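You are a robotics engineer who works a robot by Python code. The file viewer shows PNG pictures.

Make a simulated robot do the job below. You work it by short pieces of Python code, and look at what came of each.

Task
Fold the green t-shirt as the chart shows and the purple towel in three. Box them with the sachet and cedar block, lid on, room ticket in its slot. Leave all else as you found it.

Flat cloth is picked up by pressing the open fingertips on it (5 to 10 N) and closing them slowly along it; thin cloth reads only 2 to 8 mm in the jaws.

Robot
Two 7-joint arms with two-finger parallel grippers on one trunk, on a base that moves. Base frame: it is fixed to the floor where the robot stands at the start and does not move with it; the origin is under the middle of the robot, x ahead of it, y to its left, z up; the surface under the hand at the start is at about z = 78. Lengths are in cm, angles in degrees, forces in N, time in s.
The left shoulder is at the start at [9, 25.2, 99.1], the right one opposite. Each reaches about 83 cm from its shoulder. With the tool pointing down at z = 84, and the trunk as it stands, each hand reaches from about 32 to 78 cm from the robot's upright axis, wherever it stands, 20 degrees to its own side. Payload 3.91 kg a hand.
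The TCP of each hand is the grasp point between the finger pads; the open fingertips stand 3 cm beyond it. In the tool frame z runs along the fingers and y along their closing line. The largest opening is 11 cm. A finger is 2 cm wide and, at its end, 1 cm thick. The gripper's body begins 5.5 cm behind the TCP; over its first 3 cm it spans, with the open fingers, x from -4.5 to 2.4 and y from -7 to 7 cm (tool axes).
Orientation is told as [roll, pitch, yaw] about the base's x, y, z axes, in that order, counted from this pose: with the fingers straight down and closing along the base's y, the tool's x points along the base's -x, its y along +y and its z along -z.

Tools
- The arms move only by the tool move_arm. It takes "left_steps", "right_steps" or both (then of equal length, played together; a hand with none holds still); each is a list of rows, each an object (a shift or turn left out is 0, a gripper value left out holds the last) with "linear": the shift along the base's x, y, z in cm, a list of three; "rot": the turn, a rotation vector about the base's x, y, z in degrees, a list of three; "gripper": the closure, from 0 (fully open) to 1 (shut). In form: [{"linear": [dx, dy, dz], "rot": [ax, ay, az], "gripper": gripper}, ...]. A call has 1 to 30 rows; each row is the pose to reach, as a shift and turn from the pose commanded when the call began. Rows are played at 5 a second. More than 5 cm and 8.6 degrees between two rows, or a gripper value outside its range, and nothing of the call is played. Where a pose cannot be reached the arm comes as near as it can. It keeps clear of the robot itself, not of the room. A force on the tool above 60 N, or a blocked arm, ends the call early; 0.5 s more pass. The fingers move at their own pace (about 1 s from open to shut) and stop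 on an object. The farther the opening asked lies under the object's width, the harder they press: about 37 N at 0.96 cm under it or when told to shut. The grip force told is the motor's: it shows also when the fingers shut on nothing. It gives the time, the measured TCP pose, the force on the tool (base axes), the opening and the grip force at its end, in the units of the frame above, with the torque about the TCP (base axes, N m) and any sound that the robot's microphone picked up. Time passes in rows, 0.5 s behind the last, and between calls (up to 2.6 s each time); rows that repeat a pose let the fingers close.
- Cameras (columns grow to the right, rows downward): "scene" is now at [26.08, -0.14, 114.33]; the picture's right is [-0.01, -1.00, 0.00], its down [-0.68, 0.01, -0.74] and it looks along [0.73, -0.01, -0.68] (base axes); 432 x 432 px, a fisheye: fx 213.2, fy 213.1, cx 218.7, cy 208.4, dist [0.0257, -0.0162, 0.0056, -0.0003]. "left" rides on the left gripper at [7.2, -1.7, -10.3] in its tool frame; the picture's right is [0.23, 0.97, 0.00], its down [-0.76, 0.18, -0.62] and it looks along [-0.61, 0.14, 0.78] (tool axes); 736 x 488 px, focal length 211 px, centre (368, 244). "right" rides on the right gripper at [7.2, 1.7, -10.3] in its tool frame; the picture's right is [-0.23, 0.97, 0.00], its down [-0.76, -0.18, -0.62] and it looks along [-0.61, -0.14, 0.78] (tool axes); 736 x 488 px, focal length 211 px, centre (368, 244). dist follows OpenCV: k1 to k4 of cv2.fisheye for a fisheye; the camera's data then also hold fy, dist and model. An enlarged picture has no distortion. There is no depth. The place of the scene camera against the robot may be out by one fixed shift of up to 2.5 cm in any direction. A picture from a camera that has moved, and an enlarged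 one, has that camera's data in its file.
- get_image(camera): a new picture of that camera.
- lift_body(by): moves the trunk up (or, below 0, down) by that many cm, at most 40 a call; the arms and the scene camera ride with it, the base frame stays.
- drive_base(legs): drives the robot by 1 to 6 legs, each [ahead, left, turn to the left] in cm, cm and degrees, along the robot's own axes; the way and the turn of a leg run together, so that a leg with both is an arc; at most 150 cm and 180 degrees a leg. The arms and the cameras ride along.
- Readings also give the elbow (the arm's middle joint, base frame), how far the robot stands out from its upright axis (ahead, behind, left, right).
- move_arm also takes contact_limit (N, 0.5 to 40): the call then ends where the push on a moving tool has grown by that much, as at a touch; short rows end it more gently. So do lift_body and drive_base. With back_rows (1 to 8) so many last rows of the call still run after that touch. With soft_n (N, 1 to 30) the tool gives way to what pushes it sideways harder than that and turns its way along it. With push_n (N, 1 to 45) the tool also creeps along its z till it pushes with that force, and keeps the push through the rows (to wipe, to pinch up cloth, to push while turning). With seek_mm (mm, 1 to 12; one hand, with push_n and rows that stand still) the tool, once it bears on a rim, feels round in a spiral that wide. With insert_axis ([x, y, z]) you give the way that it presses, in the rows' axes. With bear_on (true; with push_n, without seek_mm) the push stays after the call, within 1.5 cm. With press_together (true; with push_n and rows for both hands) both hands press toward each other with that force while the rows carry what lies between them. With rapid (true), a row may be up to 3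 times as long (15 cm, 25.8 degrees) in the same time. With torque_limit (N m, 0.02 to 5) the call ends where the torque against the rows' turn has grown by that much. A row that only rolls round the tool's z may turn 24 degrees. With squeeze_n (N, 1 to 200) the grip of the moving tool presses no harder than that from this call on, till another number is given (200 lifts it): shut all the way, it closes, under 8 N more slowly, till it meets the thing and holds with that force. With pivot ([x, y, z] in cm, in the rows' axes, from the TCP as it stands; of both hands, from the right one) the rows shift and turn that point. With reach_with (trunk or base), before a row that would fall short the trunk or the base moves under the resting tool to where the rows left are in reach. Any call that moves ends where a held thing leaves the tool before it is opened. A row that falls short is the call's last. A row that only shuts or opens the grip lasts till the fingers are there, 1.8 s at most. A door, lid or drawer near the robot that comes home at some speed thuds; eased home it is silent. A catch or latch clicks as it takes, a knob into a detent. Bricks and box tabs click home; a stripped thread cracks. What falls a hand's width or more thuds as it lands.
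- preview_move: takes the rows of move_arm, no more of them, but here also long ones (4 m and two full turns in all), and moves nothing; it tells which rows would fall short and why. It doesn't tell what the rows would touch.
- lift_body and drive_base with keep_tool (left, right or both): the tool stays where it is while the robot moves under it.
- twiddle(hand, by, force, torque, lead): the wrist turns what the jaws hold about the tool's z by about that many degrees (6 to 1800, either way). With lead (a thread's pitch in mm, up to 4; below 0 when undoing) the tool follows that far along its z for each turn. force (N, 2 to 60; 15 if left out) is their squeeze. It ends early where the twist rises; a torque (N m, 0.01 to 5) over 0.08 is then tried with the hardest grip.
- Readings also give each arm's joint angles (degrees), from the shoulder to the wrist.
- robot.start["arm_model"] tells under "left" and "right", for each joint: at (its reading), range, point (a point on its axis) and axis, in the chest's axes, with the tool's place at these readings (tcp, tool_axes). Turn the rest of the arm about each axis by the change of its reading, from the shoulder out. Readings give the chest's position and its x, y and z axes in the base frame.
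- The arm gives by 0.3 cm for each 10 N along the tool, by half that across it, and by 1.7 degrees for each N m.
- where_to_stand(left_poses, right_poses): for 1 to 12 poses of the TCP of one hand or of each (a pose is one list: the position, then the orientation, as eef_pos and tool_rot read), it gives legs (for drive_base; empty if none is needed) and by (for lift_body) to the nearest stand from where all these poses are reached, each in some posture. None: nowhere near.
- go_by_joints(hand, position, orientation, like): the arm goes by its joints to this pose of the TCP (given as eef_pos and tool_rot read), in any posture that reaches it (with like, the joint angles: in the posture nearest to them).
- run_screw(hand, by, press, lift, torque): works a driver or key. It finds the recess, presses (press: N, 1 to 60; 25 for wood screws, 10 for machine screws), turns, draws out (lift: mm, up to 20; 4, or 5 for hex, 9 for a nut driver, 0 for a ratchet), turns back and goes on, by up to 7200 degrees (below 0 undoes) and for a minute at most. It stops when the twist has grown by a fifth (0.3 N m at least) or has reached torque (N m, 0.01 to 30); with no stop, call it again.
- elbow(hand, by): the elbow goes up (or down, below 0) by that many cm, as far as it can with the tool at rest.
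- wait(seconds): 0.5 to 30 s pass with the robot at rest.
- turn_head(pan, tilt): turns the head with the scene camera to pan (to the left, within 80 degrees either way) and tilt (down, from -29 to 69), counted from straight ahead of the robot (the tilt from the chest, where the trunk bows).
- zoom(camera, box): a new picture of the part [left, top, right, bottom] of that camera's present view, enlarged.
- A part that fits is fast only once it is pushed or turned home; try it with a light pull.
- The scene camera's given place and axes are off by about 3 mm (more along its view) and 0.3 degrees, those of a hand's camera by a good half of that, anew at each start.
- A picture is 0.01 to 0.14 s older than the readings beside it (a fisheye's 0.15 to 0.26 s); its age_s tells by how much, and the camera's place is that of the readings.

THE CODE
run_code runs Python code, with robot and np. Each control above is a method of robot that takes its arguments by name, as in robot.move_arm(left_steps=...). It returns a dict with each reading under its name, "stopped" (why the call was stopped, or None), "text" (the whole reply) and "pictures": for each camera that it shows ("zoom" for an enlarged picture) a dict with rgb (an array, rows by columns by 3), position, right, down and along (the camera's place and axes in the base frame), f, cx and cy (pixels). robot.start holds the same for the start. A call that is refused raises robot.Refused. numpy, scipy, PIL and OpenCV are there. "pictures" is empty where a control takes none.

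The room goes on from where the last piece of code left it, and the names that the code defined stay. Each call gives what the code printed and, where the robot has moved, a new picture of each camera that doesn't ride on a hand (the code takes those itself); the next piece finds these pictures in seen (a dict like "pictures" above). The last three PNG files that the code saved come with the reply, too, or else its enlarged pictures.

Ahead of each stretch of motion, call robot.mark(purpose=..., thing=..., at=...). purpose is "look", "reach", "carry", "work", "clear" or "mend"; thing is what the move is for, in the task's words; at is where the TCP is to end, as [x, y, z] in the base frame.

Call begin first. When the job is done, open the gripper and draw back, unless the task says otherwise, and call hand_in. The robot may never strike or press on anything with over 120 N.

Request:
begin()

```text
The code runs in /workdir/runs/start0.
time_s: 0.0
left_eef_pos: [46.94, 54.45, 98.53]
left_tool_rot: [0.1, -0.2, -0.2]
left_wrist_force: [0.0, 0.0, 0.0]
left_torque: [0.0, 0.0, 0.0]
left_width: 10.99
left_gripper_force: 0.0
left_joint angles: [22.7, 122.2, 12.3, 84.9, 121.3, -89.4, 1.9]
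left_elbow: [16.1, 53.01, 116.21]
right_eef_pos: [32.32, -17.02, 100.71]
right_tool_rot: [0.0, 0.2, 0.0]
right_wrist_force: [0.0, 0.0, 0.0]
right_torque: [0.0, 0.0, 0.0]
right_width: 10.99
right_gripper_force: 0.0
right_joint angles: [155.4, 45.4, -76.5, 130.6, 128.8, -100.9, 91.5]
right_elbow: [30.78, -46.88, 112.11]
trunk travel left (down, up): [-25.0, 26.5]
robot x, y, heading: [-0.1, 0.2, 0.2]
stands out: [52.0, 32.0, 62.0, 54.0]
chest position: [7.33, -0.01, 100.28]
chest axes: [[0.8067, 0.0, -0.591], [0.0, 1.0, 0.0], [0.591, 0.0, 0.8067]]
head pan, tilt: [-0.8, 42.7]
at 0 s; pictures: scene
```

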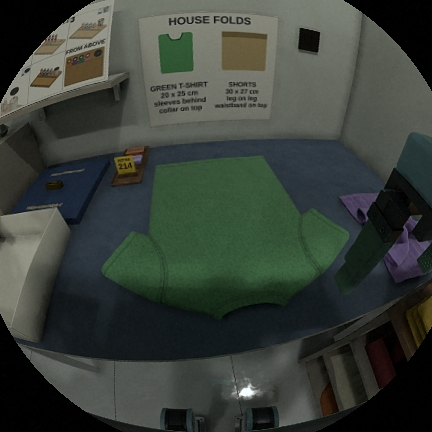

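```python
from PIL import Image
import cv2, os
print(robot.start.keys())
for k,v in robot.start.items():
    if k not in('pictures','text'): print(k, v)
p=robot.start['pictures']['scene']
print({k:v for k,v in p.items() if k!='rgb'})
r=robot.zoom(camera='scene',box=[130,5,290,135])
r=robot.zoom(camera='scene',box=[0,0,135,135])
r=robot.zoom(camera='scene',box=[0,130,160,290])
print(r['text']); print({k:v for k,v in r['pictures']['zoom'].items() if k!='rgb'}, r['pictures']['zoom']['rgb'].shape)
```

```text
dict_keys(['stopped', 'text', 'time_s', 'left_eef_pos', 'left_tool_rot', 'left_wrist_force', 'left_torque', 'left_width', 'left_gripper_force', 'left_joint angles', 'left_elbow', 'right_eef_pos', 'right_tool_rot', 'right_wrist_force', 'right_torque', 'right_width', 'right_gripper_force', 'right_joint angles', 'right_elbow', 'trunk travel left (down, up)', 'robot x, y, heading', 'stands out', 'chest position', 'chest axes', 'head pan, tilt', 'pictures', 'arm_model'])
stopped None
time_s 0.0
left_eef_pos [46.94, 54.45, 98.53]
left_tool_rot [0.1, -0.2, -0.2]
left_wrist_force [0.0, 0.0, 0.0]
left_torque [0.0, 0.0, 0.0]
left_width 10.99
left_gripper_force 0.0
left_joint angles [22.7, 122.2, 12.3, 84.9, 121.3, -89.4, 1.9]
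left_elbow [16.1, 53.01, 116.21]
right_eef_pos [32.32, -17.02, 100.71]
right_tool_rot [0.0, 0.2, 0.0]
right_wrist_force [0.0, 0.0, 0.0]
right_torque [0.0, 0.0, 0.0]
right_width 10.99
right_gripper_force 0.0
right_joint angles [155.4, 45.4, -76.5, 130.6, 128.8, -100.9, 91.5]
right_elbow [30.78, -46.88, 112.11]
trunk travel left (down, up) [-25.0, 26.5]
robot x, y, heading [-0.1, 0.2, 0.2]
stands out [52.0, 32.0, 62.0, 54.0]
chest position [7.33, -0.01, 100.28]
chest axes [[0.8067, 0.0, -0.591], [0.0, 1.0, 0.0], [0.591, 0.0, 0.8067]]
head pan, tilt [-0.8, 42.7]
arm_model {'left': {'at': [22.71, 122.2, 12.28, 84.89, 121.27, -89.44, 1.91], 'range': [[-66.0, 170.0], [-23.0, 147.0], [-147.0, 147.0], [2.0, 144.0], [-164.0, 164.0], [-115.0, 115.0], [-172.0, 172.0]], 'point': [[2.0, 18.2, 0.0], [2.0, 25.2, 0.0], [-0.05, 33.65, 4.91], [-2.35, 53.02, 17.99], [4.78, 55.21, 25.06], [21.7, 54.43, 37.28], [24.97, 54.44, 32.85]], 'axis': [[0.0, -1.0, 0.0], [0.9225, 0.0, 0.386], [0.2057, -0.8462, -0.4916], [0.5154, 0.5207, -0.6806], [-0.8103, 0.0375, -0.5849], [-0.029, -0.9993, -0.0239], [-0.5932, -0.0021, 0.8051]], 'slides': [False, False, False, False, False, False, False], 'tcp': [32.97, 54.47, 21.99], 'tool_axes': [[-0.8051, 0.0042, -0.5932], [0.0021, 1.0, 0.0042], [0.5932, 0.0021, -0.8051]]}, 'right': {'at': [155.37, 45.45, -76.51, 130.58, 128.76, -100.9, 91.5], 'range': [[-66.0, 170.0], [-23.0, 147.0], [-147.0, 147.0], [2.0, 144.0], [-164.0, 164.0], [-115.0, 115.0], [-172.0, 172.0]], 'point': [[2.0, -18.2, 0.0], [2.0, -25.2, 0.0], [4.92, -32.31, 6.37], [11.96, -46.87, 23.41], [11.48, -37.51, 27.63], [8.72, -17.0, 30.5], [11.95, -17.01, 26.05]], 'axis': [[0.0, -1.0, 0.0], [0.909, 0.0, -0.4168], [0.2924, -0.7126, 0.6377], [-0.9532, -0.1637, 0.2541], [-0.132, 0.9817, 0.1375], [0.8089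, 0.0265, 0.5874], [0.5876, -0.0003, -0.8091]], 'slides': [False, False, False, False, False, False, False], 'tcp': [19.89, -17.01, 15.13], 'tool_axes': [[-0.8091, -0.0003, -0.5876], [-0.0001, 1.0, -0.0004], [0.5876, -0.0003, -0.8091]]}}
{'position': array([ 26.08,  -0.14, 114.33]), 'right': array([-0.0143, -0.9999,  0.    ]), 'down': array([-0.6779,  0.0097, -0.7351]), 'along': array([ 0.735 , -0.0105, -0.678 ]), 'f': 213.2, 'cx': 218.7, 'cy': 208.4, 'fy': 213.1, 'dist': array([ 0.0257, -0.0162,  0.0056, -0.0003]), 'model': 'fisheye', 'age_s': 0.225}
1.39 times; it has an f, cx and cy of its own
{'position': array([ 26.08,  -0.14, 114.33]), 'right': array([-0.0143, -0.9999,  0.    ]), 'down': array([-0.6779,  0.0097, -0.7351]), 'along': array([ 0.735 , -0.0105, -0.678 ]), 'f': 295.8, 'cx': 515.2, 'cy': 211.4, 'age_s': 0.225} (432, 432, 3)
at 0 s; pictures: 002_zoom.png, 003_zoom.png, 004_zoom.png
```

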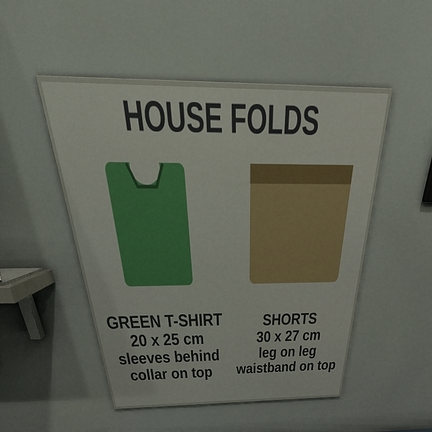

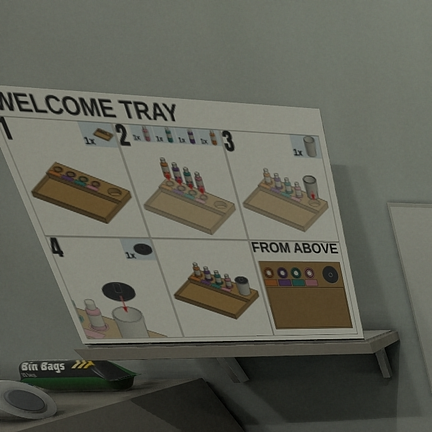

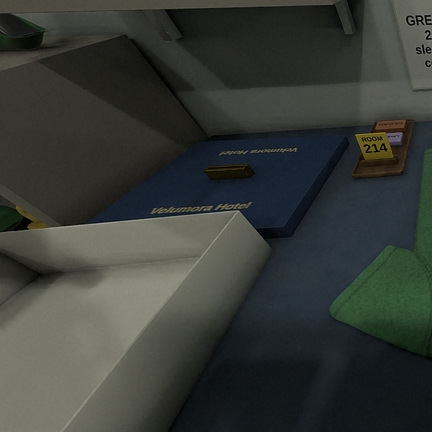

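```python
def sv(name,rgb,s=1):
    im=Image.fromarray(np.asarray(rgb).astype(np.uint8))
    if s!=1: im=im.resize((int(im.width*s),int(im.height*s)),Image.BICUBIC)
    im.save(name)
L0=robot.get_image(camera='left')['pictures']['left']
R0=robot.get_image(camera='right')['pictures']['right']
S0=robot.get_image(camera='scene')['pictures']['scene']
sv('L0.png',L0['rgb'],1.6); sv('R0.png',R0['rgb'],1.6); sv('S0.png',S0['rgb'],2.5)
for c in (L0,R0): print({k:v for k,v in c.items() if k!='rgb'})
```

```text
{'position': array([ 39.6 ,  52.7 , 108.81]), 'right': array([-0.2225,  0.9749,  0.0014]), 'down': array([0.7607, 0.1727, 0.6257]), 'along': array([ 0.6098,  0.1403, -0.78  ]), 'f': 211.3, 'cx': 368.0, 'cy': 244.0, 'age_s': 0.103}
{'position': array([ 25.11, -15.38, 111.01]), 'right': array([ 0.2276,  0.9737, -0.0015]), 'down': array([ 0.7641, -0.1776,  0.6201]), 'along': array([ 0.6036, -0.1423, -0.7845]), 'f': 211.3, 'cx': 368.0, 'cy': 244.0, 'age_s': 0.126}
at 0 s; pictures: L0.png, R0.png, S0.png
```

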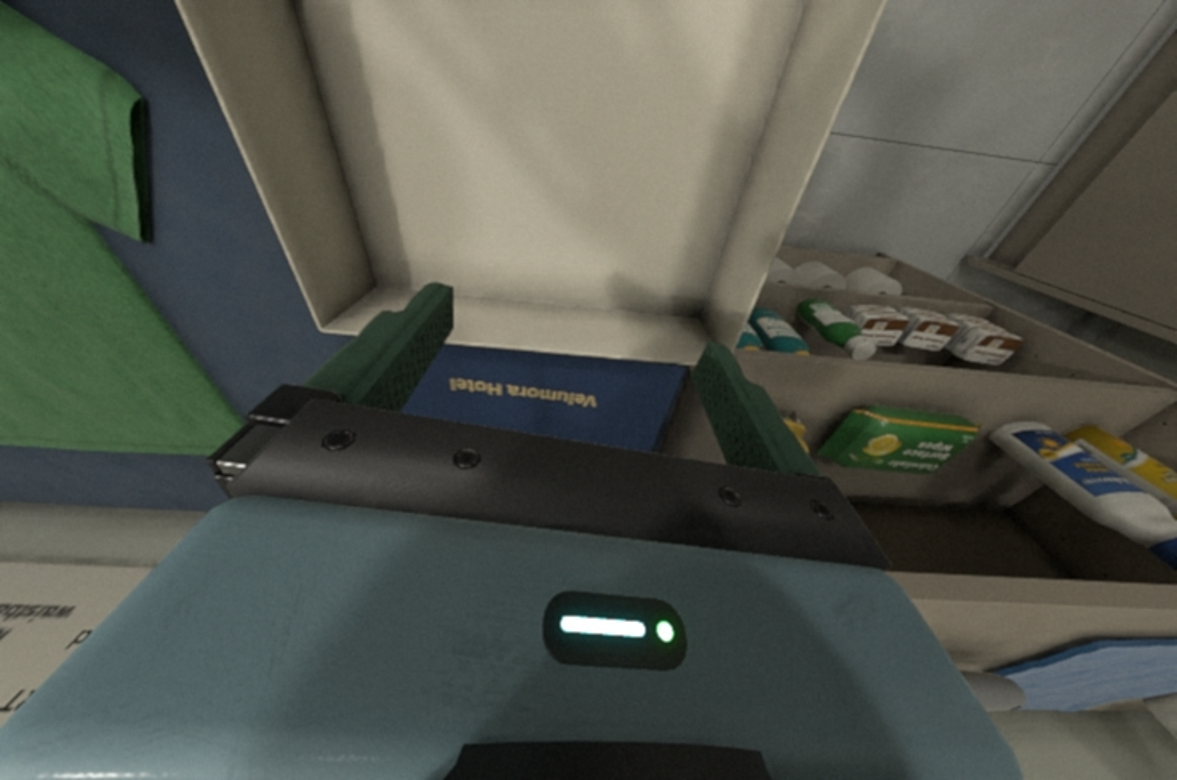

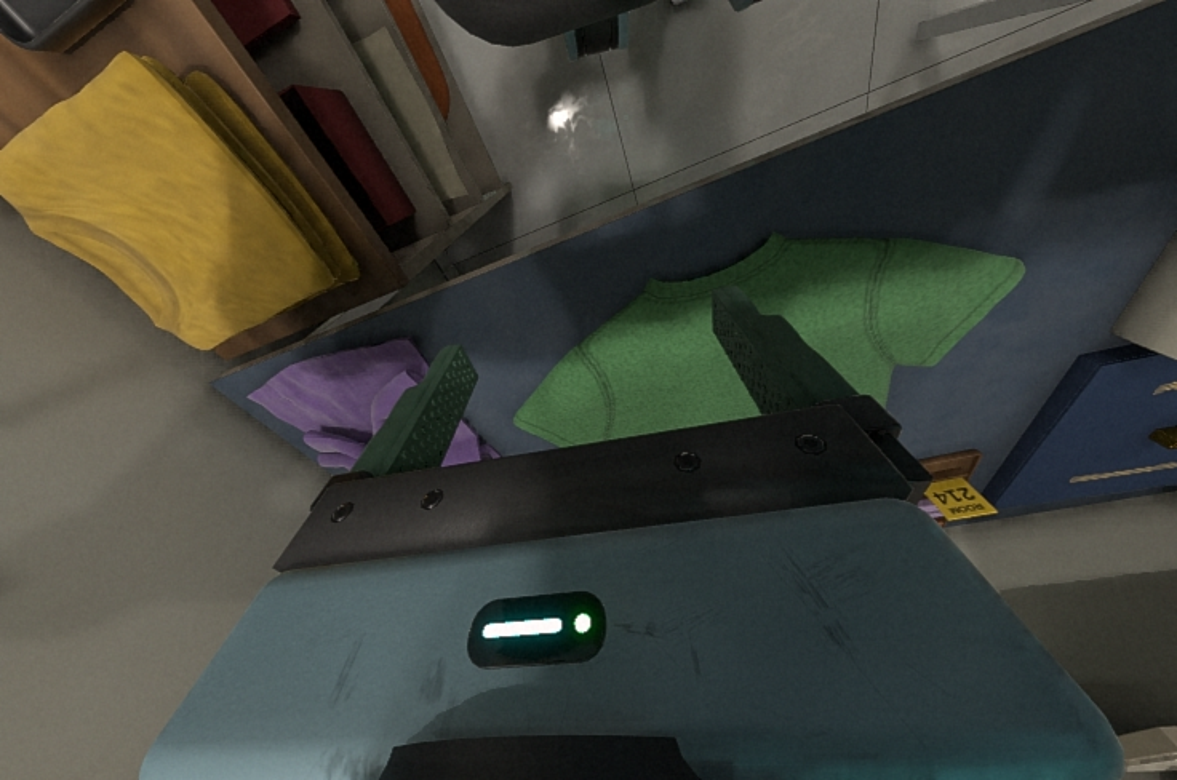

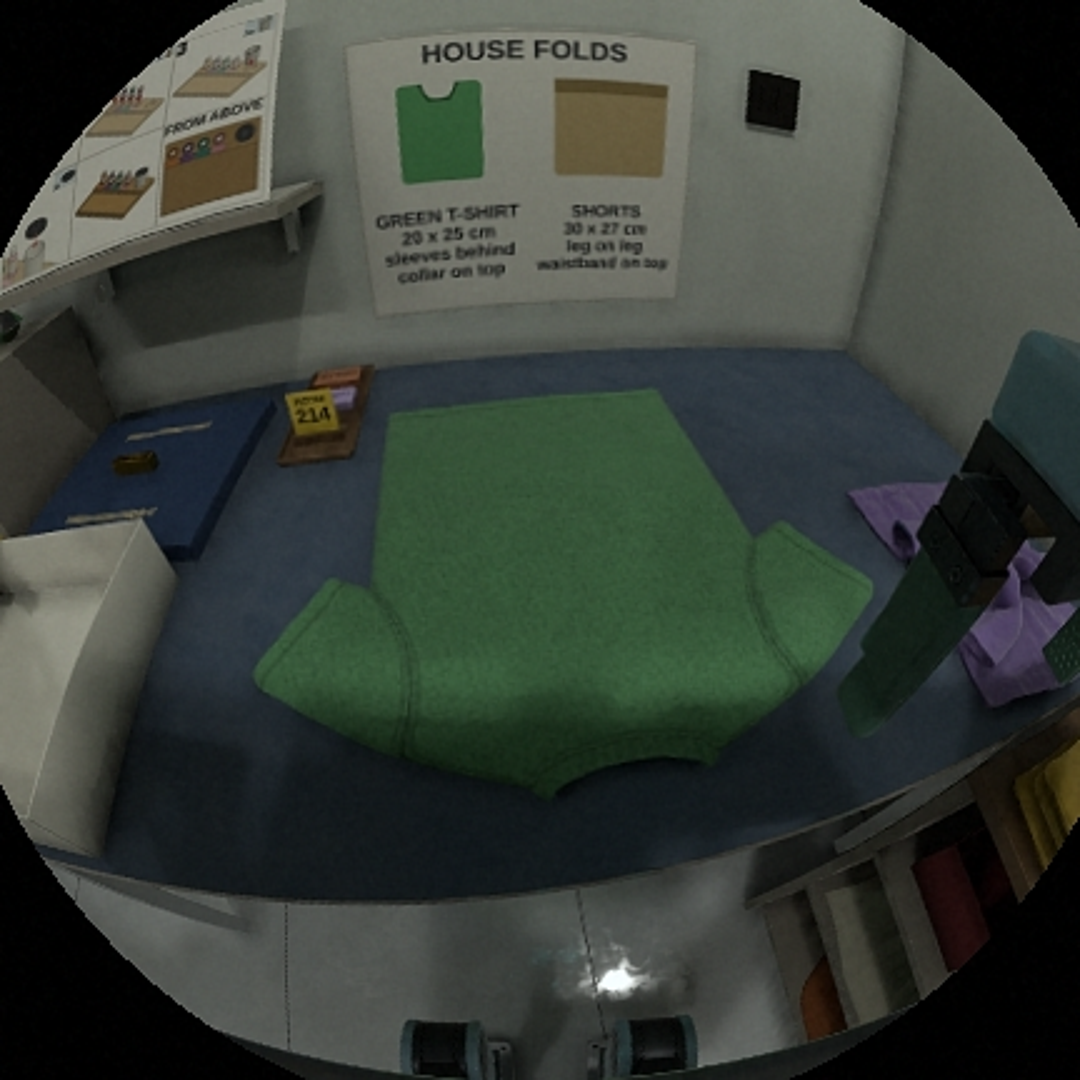

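```python
from scipy.spatial.transform import Rotation as Rot
from PIL import ImageDraw
def proj(c,P):
    P=np.asarray(P,float); d=P-np.asarray(c['position'])
    x=d@np.asarray(c['right']); y=d@np.asarray(c['down']); z=d@np.asarray(c['along'])
    if c.get('model')=='fisheye':
        r=np.hypot(x,y)+1e-9; th=np.arctan2(r,z); k=c['dist']
        td=th*(1+k[0]*th**2+k[1]*th**4+k[2]*th**6+k[3]*th**8)
        return np.stack([c['cx']+c['f']*td*x/r, c['cy']+c.get('fy',c['f'])*td*y/r],-1)
    z=np.where(z<1e-3,np.nan,z)
    return np.stack([c['cx']+c['f']*x/z, c['cy']+c['f']*y/z],-1)
def ray(c,u,v):
    a=(u-c['cx'])/c['f']; b=(v-c['cy'])/c.get('fy',c['f'])
    if c.get('model')=='fisheye':
        td=np.hypot(a,b); th=td; k=c['dist']
        for _ in range(20): th=td/(1+k[0]*th**2+k[1]*th**4+k[2]*th**6+k[3]*th**8)
        s=np.sin(th)/max(td,1e-9); d=a*s*c['right']+b*s*c['down']+np.cos(th)*c['along']
    else: d=a*c['right']+b*c['down']+c['along']
    return d/np.linalg.norm(d)
def onz(c,u,v,z):
    d=ray(c,u,v); p=np.asarray(c['position']); return p+d*(z-p[2])/d[2]
def tri(*obs):
    A=np.zeros((3,3)); b=np.zeros(3)
    for c,u,v in obs:
        d=ray(c,u,v); M=np.eye(3)-np.outer(d,d); A+=M; b+=M@c['position']
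    P=np.linalg.solve(A,b)
    return P,[float(np.linalg.norm(np.cross(P-c['position'],ray(c,u,v)))) for c,u,v in obs]
def top(c,z,xr,yr,s=10,name=None,grid=5,gain=1.6,pts=None):
    # x up, y left
    xs=np.arange(xr[1],xr[0],-1/s); ys=np.arange(yr[1],yr[0],-1/s)
    X,Y=np.meshgrid(xs,ys,indexing='ij')
    uv=proj(c,np.stack([X,Y,np.full_like(X,z)],-1))
    uv=np.nan_to_num(uv,nan=-10).astype(np.float32)
    im=cv2.remap(np.asarray(c['rgb']).astype(np.uint8),uv[...,0],uv[...,1],cv2.INTER_CUBIC)
    raw=im.copy()
    im=np.clip(im.astype(float)*gain,0,255).astype(np.uint8)
    I=Image.fromarray(im).convert('RGBA'); O=Image.new('RGBA',I.size,(0,0,0,0)); d=ImageDraw.Draw(O)
    if grid:
        for x in range(int(np.ceil(xr[0]/grid))*grid,int(xr[1])+1,grid):
            r=(xr[1]-x)*s; d.line([(0,r),(I.width,r)],fill=(255,255,255,90 if x%10==0 else 40)); d.text((2,r),str(x),fill=(255,255,0,255))
        for y in range(int(np.ceil(yr[0]/grid))*grid,int(yr[1])+1,grid):
            q=(yr[1]-y)*s; d.line([(q,0),(q,I.height)],fill=(255,255,255,90 if y%10==0 else 40)); d.text((q+2,2),str(y),fill=(255,255,0,255))
    if pts is not None:
        for p in pts:
            r=(xr[1]-p[0])*s; q=(yr[1]-p[1])*s; d.ellipse([q-3,r-3,q+3,r+3],outline=(255,0,0,255))
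    I=Image.alpha_composite(I,O).convert('RGB')
    if name: I.save(name)
    return raw
top(S0,78,(20,110),(-75,75),9,'T0.png')
top(R0,78,(20,110),(-75,75),9,'T1.png',gain=1.2)
top(L0,78,(20,110),(-25,95),9,'T2.png',gain=1.1);
```

```text
at 0 s; pictures: T0.png, T1.png, T2.png
```

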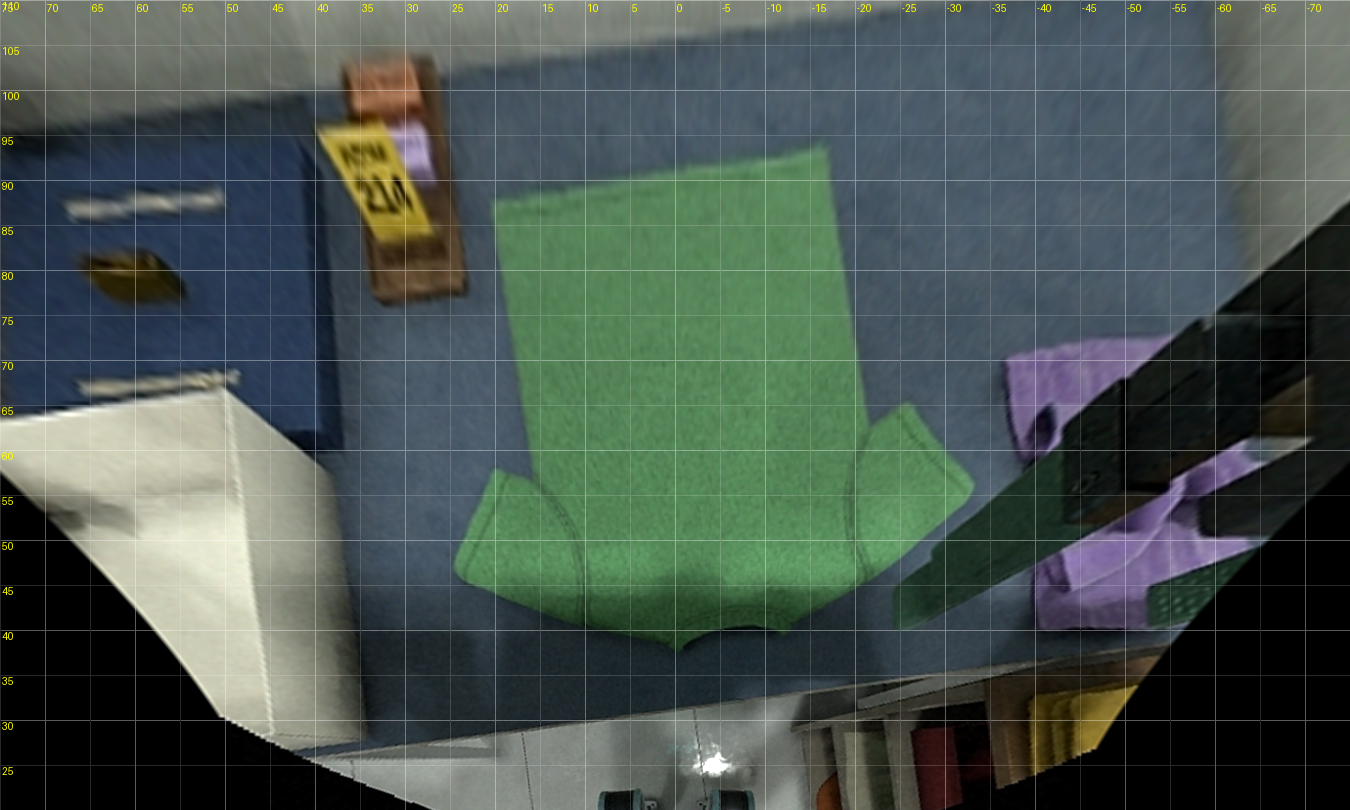

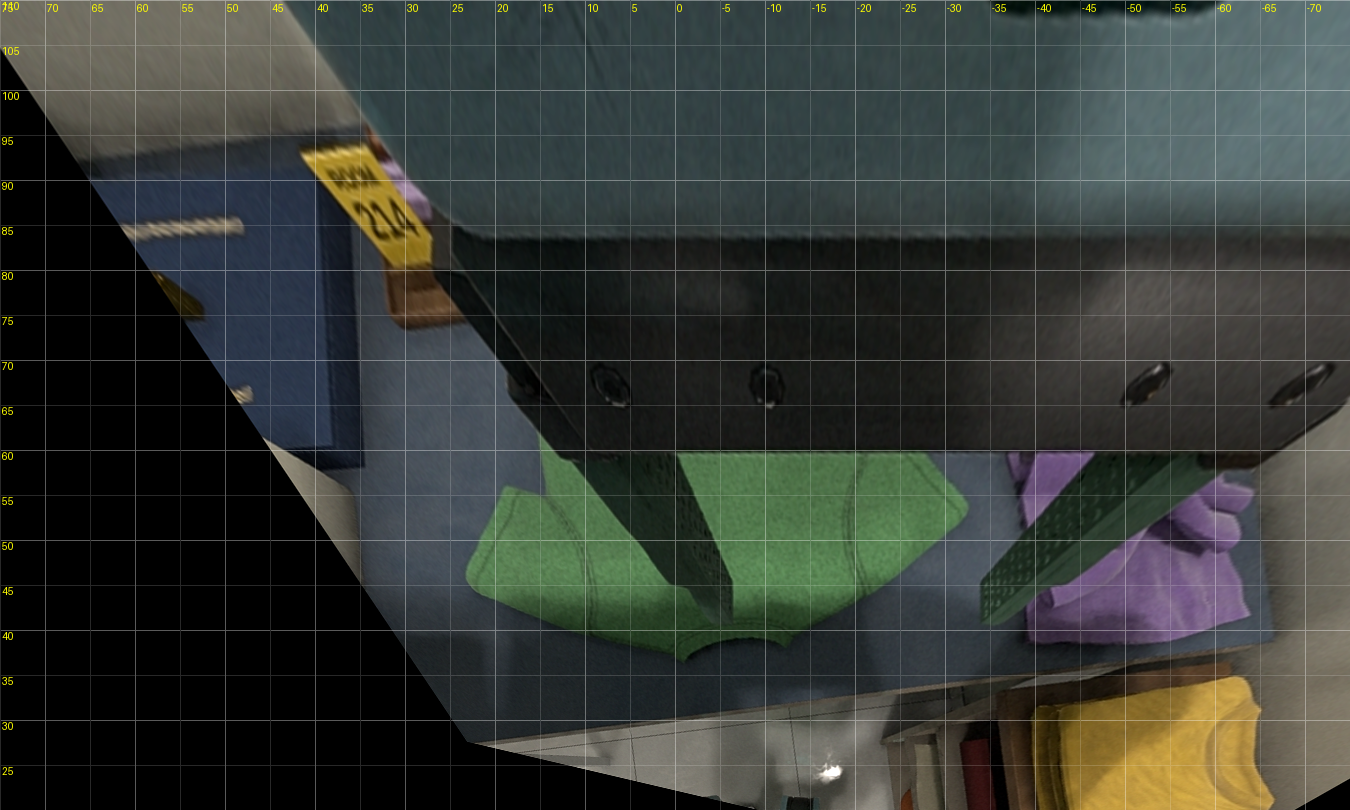

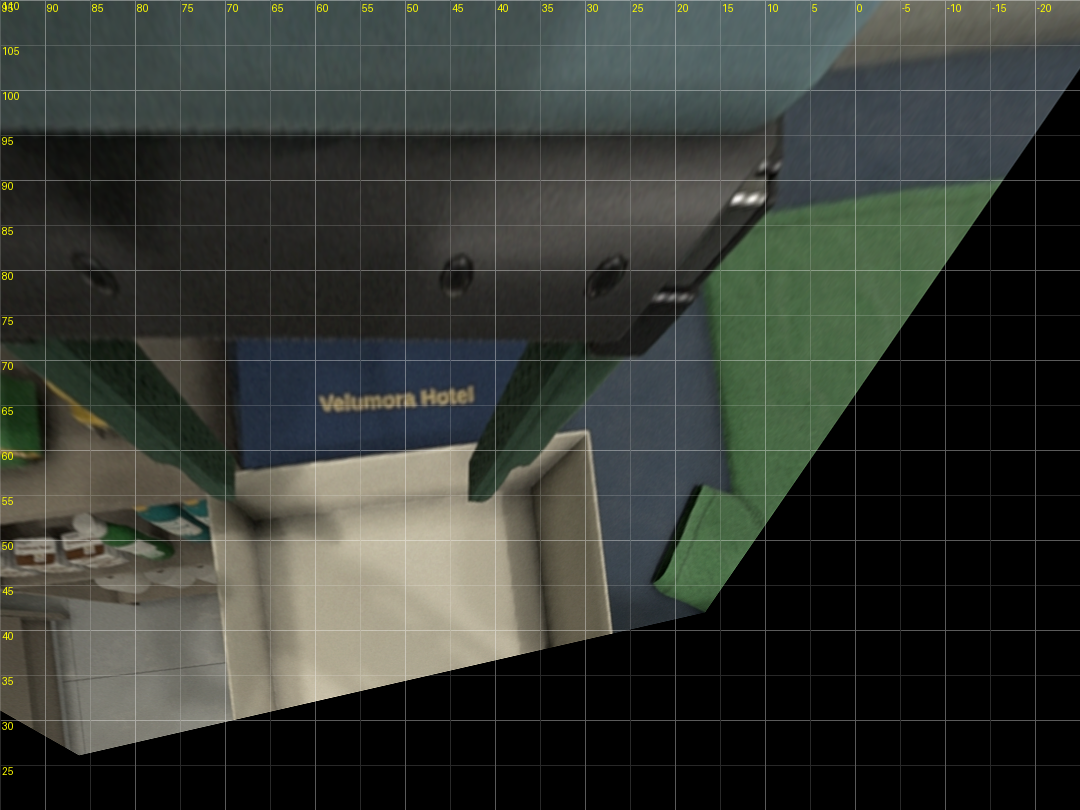

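```python
def zm(box,cam='scene',name=None,gain=1.7,s=2):
    z=robot.zoom(camera=cam,box=[int(b) for b in box])['pictures']['zoom']
    if name: sv(name,np.clip(z['rgb'].astype(float)*gain,0,255),s)
    return z
Z1=zm([100,138,160,198],name='a.png')
Z2=zm([30,162,80,212],name='b.png')
Z3=zm([205,255,305,355],name='c.png',gain=2.2)
print(Z1['f'],Z2['f'],Z3['f'])
```

```text
1195.2 919.4 668.3
at 0 s; pictures: a.png, b.png, c.png
```

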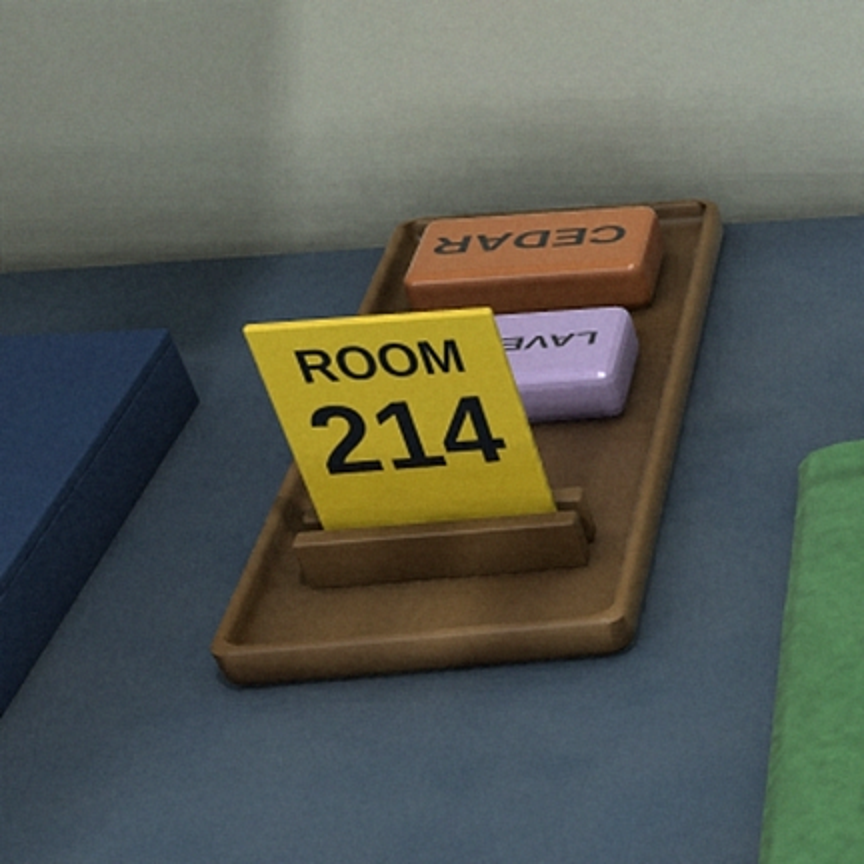

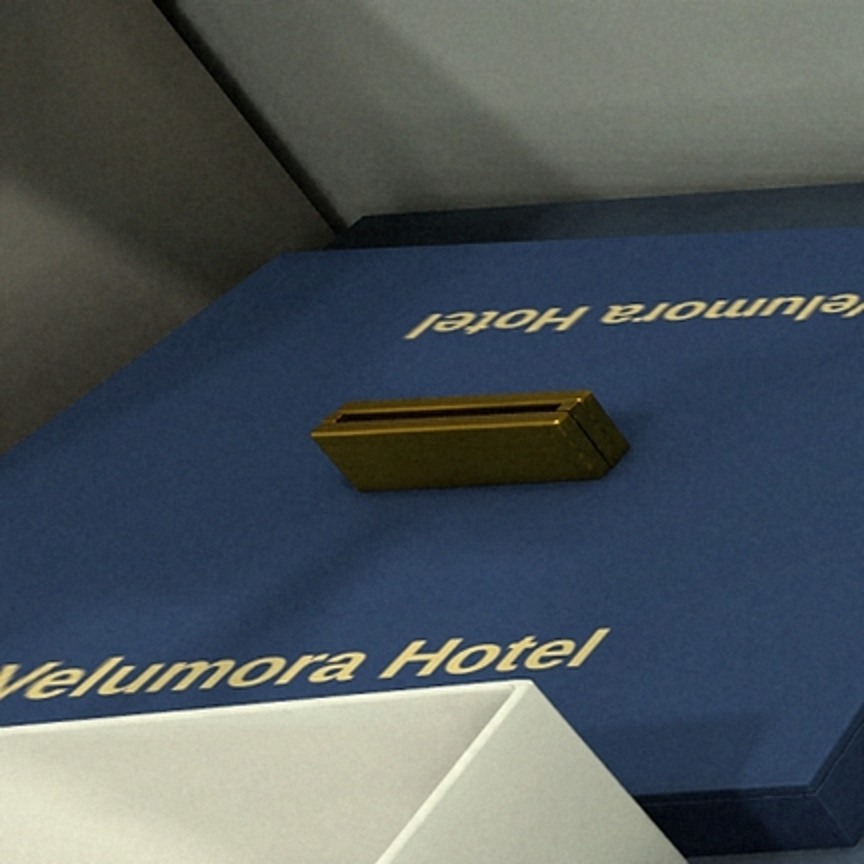

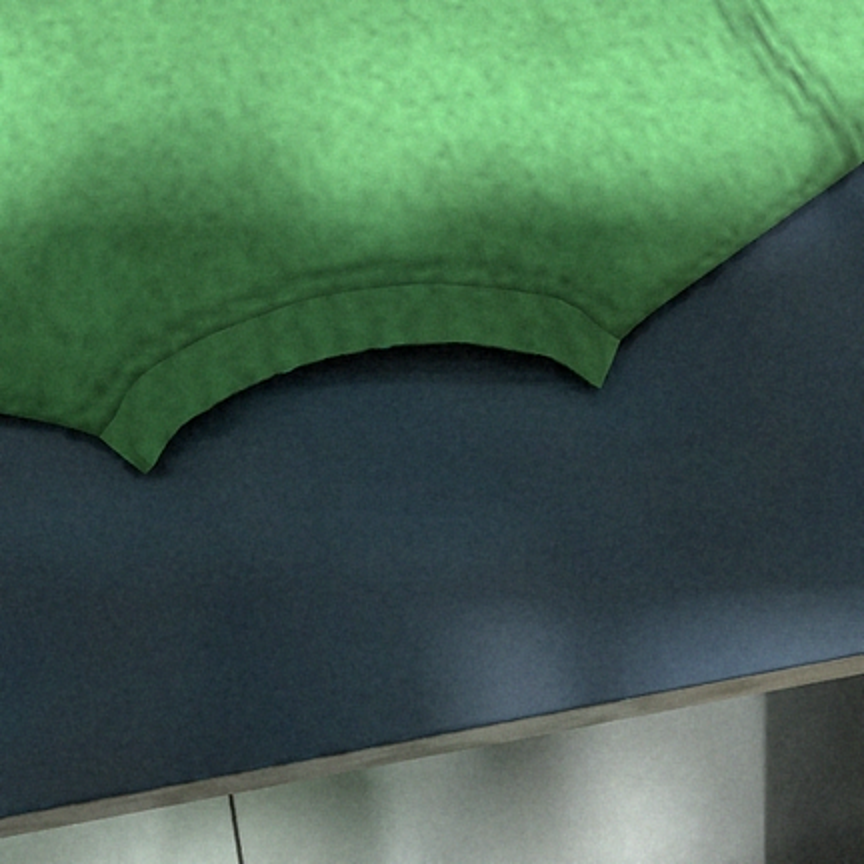

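```python
def sheet(imgs,name,gain=1.5,s=1,cols=3):
    ims=[]
    for z in imgs:
        a=np.clip(z['rgb'].astype(float)*gain,0,255).astype(np.uint8)
        I=Image.fromarray(a); I=I.resize((int(I.width*s),int(I.height*s)),Image.BICUBIC); ims.append(I)
    w=max(i.width for i in ims); h=max(i.height for i in ims); rows=(len(ims)+cols-1)//cols
    O=Image.new('RGB',(w*min(cols,len(ims)),h*rows))
    for k,i in enumerate(ims): O.paste(i,((k%cols)*w,(k//cols)*h))
    O.save(name); print(name,'tile',w,h)
ZA=zm([90,215,180,305]); ZB=zm([290,195,390,305]); 
ZL=zm([0,0,240,240],'left'); ZR1=zm([500,120,736,356],'right'); ZR2=zm([290,120,530,330],'right')
sheet([ZA,ZB],'a.png',s=1.8); sheet([ZL],'b.png',s=1.8,gain=1.2); sheet([ZR1,ZR2],'c.png',s=1.6,gain=1.3)
for z in (ZA,ZB,ZL,ZR1,ZR2): print(z['rgb'].shape,z['f'],z['cx'],z['cy'])
```

```text
a.png tile 777 777
b.png tile 1324 878
c.png tile 1177 780
(432, 432, 3) 775.3 574.3 -12.1
(432, 432, 3) 557.7 -193.7 61.8
(488, 736, 3) 429.6 748.3 496.1
(488, 736, 3) 436.9 -24.9 256.4
(488, 736, 3) 491.0 270.4 288.2
at 0 s; pictures: a.png, b.png
```

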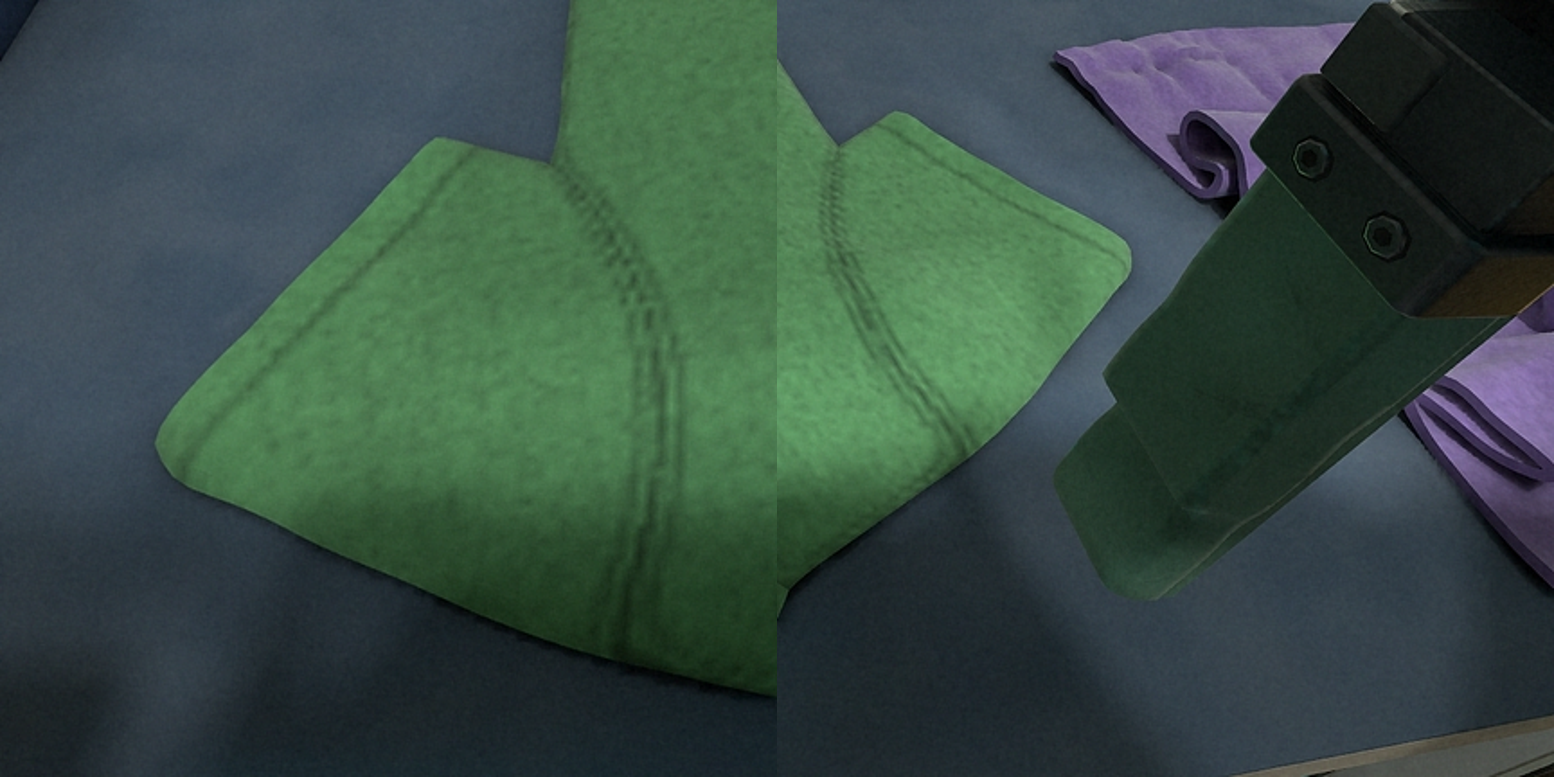

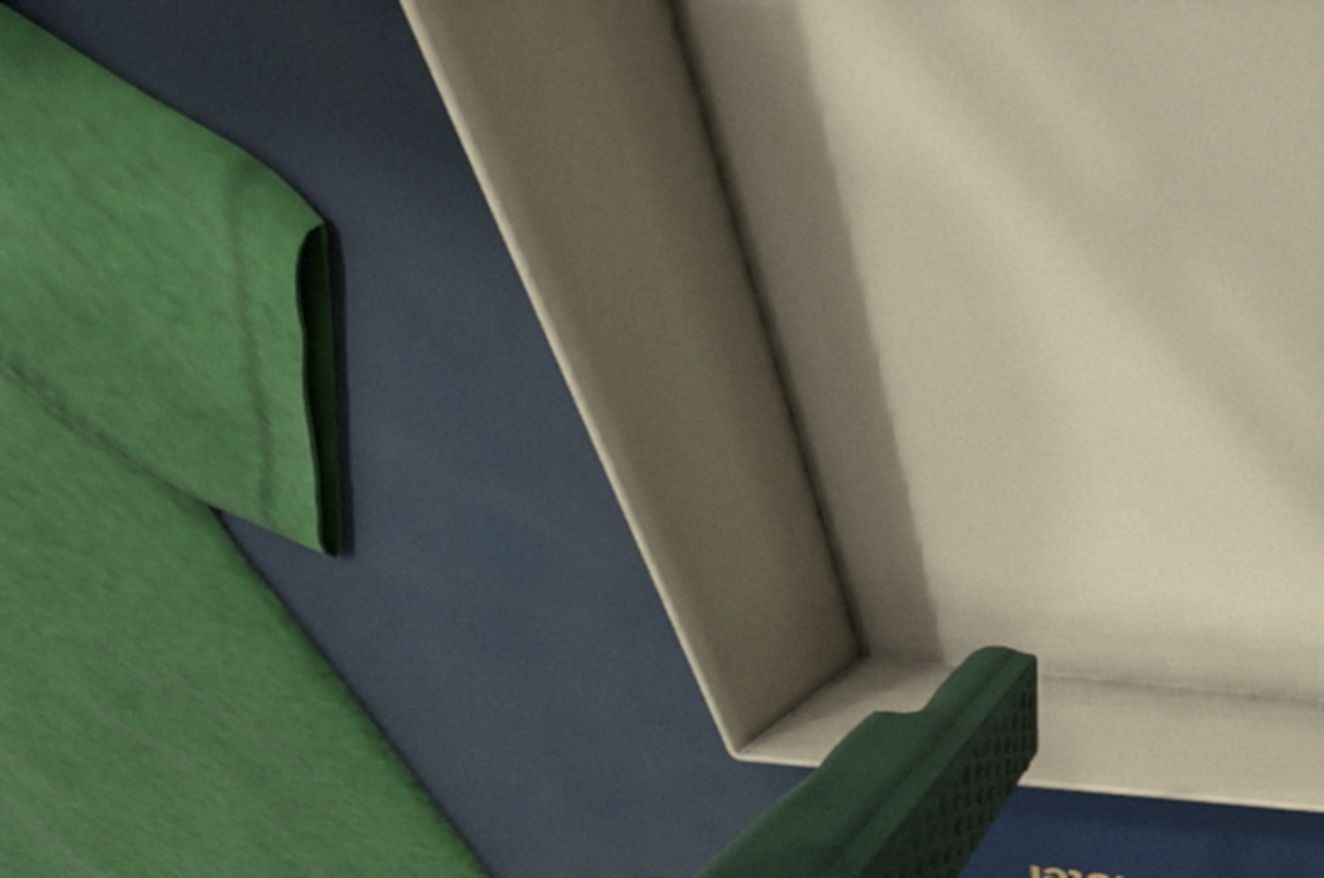

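View /workdir/runs/start0/c.png

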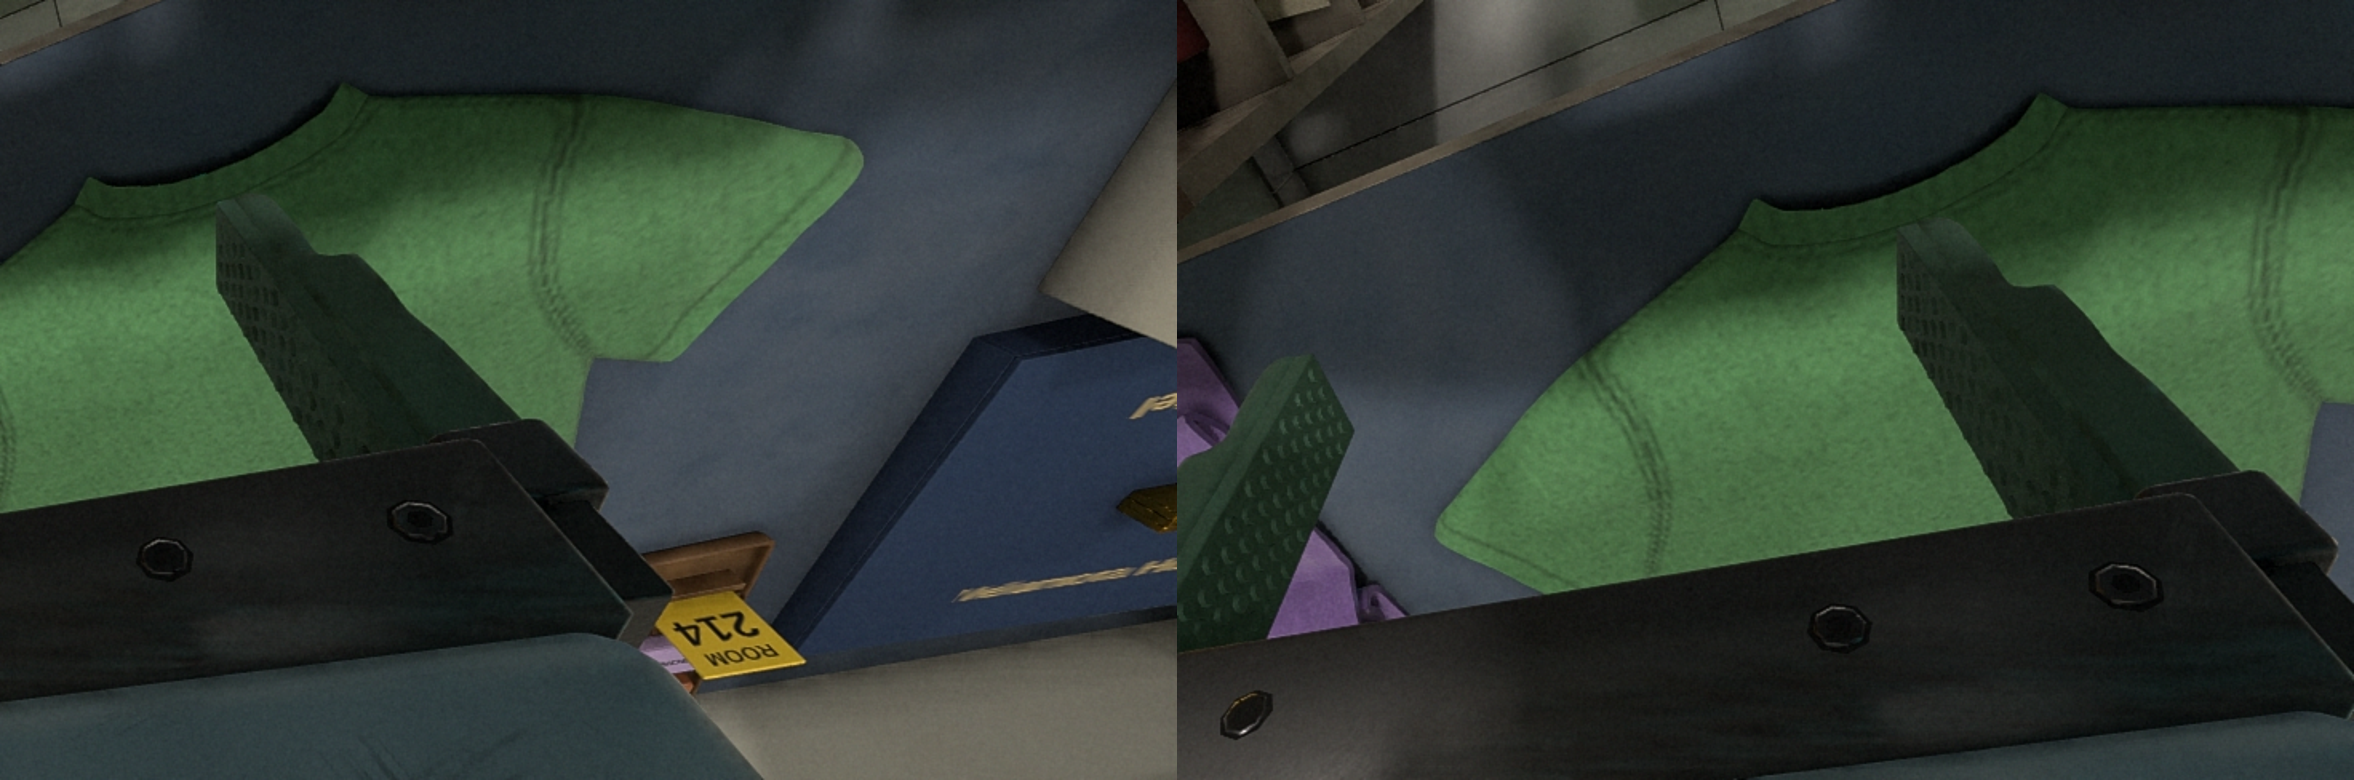

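```python
from scipy.optimize import least_squares
print('armpit L/R',tri((ZL,213/1.8,508/1.8),(ZR1,594/1.6,359/1.6)))
print('sleeve corner',tri((ZL,335/1.8,553/1.8),(ZR1,675/1.6,361/1.6)))
pts={
'armpit':[(ZL,213/1.8,508/1.8),(ZR1,594/1.6,359/1.6),(ZA,553/1.8,163/1.8)],
'collarL':[(ZR1,343/1.6,83/1.6),(Z3,147/2,474/2)],
'collarR':[(ZR1,90/1.6,177/1.6),(Z3,601/2,387/2)],
'tickL':[(ZR1,806/1.6,661/1.6),(Z1,244/2,326/2)],
'tickR':[(ZR1,699/1.6,679/1.6),(Z1,491/2,309/2)],
'boxtop':[(ZL,735/1.8,757/1.8),(Z2,526/2,681/2)],
'trayNL':[(ZR1,772/1.6,542/1.6),(Z1,213/2,648/2)],
'lidNR':[(ZR1,1020/1.6,356/1.6),(Z2,812/2,790/2)],
}
scn=[id(z) for z in (ZA,ZB,Z1,Z2,Z3,S0)]
def sh(c,s):
    c=dict(c); c['position']=np.asarray(c['position'])+s; return c
def res(s):
    o=[]
    for k,v in pts.items():
        ob=[((sh(c,s) if id(c) in scn else c),u,w) for c,u,w in v]
        P,e=tri(*ob)
        for c,u,w in ob: o+=list(np.cross(P-c['position'],ray(c,u,w)))
    # finger tip centre
    tip=np.array([32.32,-17.02+5.95,100.71-3])
    c=sh(ZB,s); o+=list(0.7*np.cross(tip-c['position'],ray(c,(1112-777)/1.8,545/1.8)))
    return np.array(o)
so=least_squares(res,np.zeros(3)); print(so.x,np.abs(so.fun).max())
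for k,v in pts.items():
    ob=[((sh(c,so.x) if id(c) in scn else c),u,w) for c,u,w in v]; P,e=tri(*ob); print(k,P.round(2),np.round(e,2))
```

```text
armpit L/R (array([55.02269649, 14.38259068, 78.23993798]), [0.14430780331122178, 0.14430780331123205])
sleeve corner (array([55.62738938, 18.31483456, 78.757064  ]), [0.07322063781494517, 0.0732206378149506])
[-0.40323887 -0.47654158 -1.27761518] 0.21713001259133158
armpit [54.98 14.42 78.23] [0.19 0.11 0.09]
collarL [36.47 -0.92 78.22] [0.06 0.06]
collarR [ 38.18 -12.15  78.23] [0.13 0.13]
tickL [79.12 30.12 84.66] [0.06 0.06]
tickR [81.19 24.96 84.03] [0.01 0.01]
boxtop [55.73 36.18 86.35] [0.26 0.26]
trayNL [75.19 31.85 77.94] [0.05 0.05]
lidNR [58.39 35.02 79.8 ] [0.02 0.02]
at 0 s; pictures: none, as the robot has not moved
```

```python
SHIFT=so.x.copy()
def fix(c): return sh(c,SHIFT)
def scene(): return fix(robot.get_image(camera='scene')['pictures']['scene'])
def zs(box,name=None,gain=1.7,s=2): return fix(zm(box,'scene',name,gain,s))
def mosaic(z,xr,yr,s=12,name='T.png',n=(3,2),gain=1.6,pts=None,grid=5):
    # sharp top view out of several enlarged pictures (robot stands)
    c=scene()
    xs=np.arange(xr[1],xr[0],-1/s); ys=np.arange(yr[1],yr[0],-1/s)
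    X,Y=np.meshgrid(xs,ys,indexing='ij'); P=np.stack([X,Y,np.full_like(X,z)],-1)
    uv=proj(c,P).astype(np.float32)
    out=cv2.remap(c['rgb'].astype(np.uint8),uv[...,0],uv[...,1],cv2.INTER_CUBIC)
    H,W=X.shape
    for i in range(n[1]):
        for j in range(n[0]):
            sl=(slice(i*H//n[1],(i+1)*H//n[1]),slice(j*W//n[0],(j+1)*W//n[0]))
            u=uv[sl]; b=[max(0,u[...,0].min()-4),max(0,u[...,1].min()-4),min(432,u[...,0].max()+4),min(432,u[...,1].max()+4)]
            if b[2]-b[0]<8 or b[3]-b[1]<8: continue
            try: zc=zs(b)
            except Exception as e: print('zoom',e); continue
            w=np.nan_to_num(proj(zc,P[sl]),nan=-10).astype(np.float32)
            im=cv2.remap(zc['rgb'].astype(np.uint8),w[...,0],w[...,1],cv2.INTER_CUBIC)
            ok=(w[...,0]>1)&(w[...,0]<430)&(w[...,1]>1)&(w[...,1]<430)
            out[sl][ok]=im[ok]
    annotate(out,xr,yr,s,name,gain,pts,grid); return out
def annotate(im,xr,yr,s,name,gain=1.6,pts=None,grid=5):
    im=np.clip(im.astype(float)*gain,0,255).astype(np.uint8)
    I=Image.fromarray(im).convert('RGBA'); O=Image.new('RGBA',I.size,(0,0,0,0)); d=ImageDraw.Draw(O)
    if grid:
        for x in range(int(np.ceil(xr[0]/grid))*grid,int(xr[1])+1,grid):
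            r=(xr[1]-x)*s; d.line([(0,r),(I.width,r)],fill=(255,255,255,80 if x%10==0 else 35)); d.text((2,r),str(x),fill=(255,255,0,255))
        for y in range(int(np.ceil(yr[0]/grid))*grid,int(yr[1])+1,grid):
            q=(yr[1]-y)*s; d.line([(q,0),(q,I.height)],fill=(255,255,255,80 if y%10==0 else 35)); d.text((q+2,2),str(y),fill=(255,255,0,255))
    if pts is not None:
        for p in pts:
            r=(xr[1]-p[0])*s; q=(yr[1]-p[1])*s; d.ellipse([q-3,r-3,q+3,r+3],outline=(255,0,0,255))
    Image.alpha_composite(I,O).convert('RGB').save(name)
M0=mosaic(78.1,(25,105),(-45,45),12,'T0.png',n=(3,3))
top(fix(S0),0,(-20,80),(-90,90),7,'F0.png',grid=10,gain=2)
top(R0,0,(-40,80),(-90,90),7,'F1.png',grid=10,gain=1.6);
```

```text
at 0 s; pictures: T0.png, F0.png, F1.png
```

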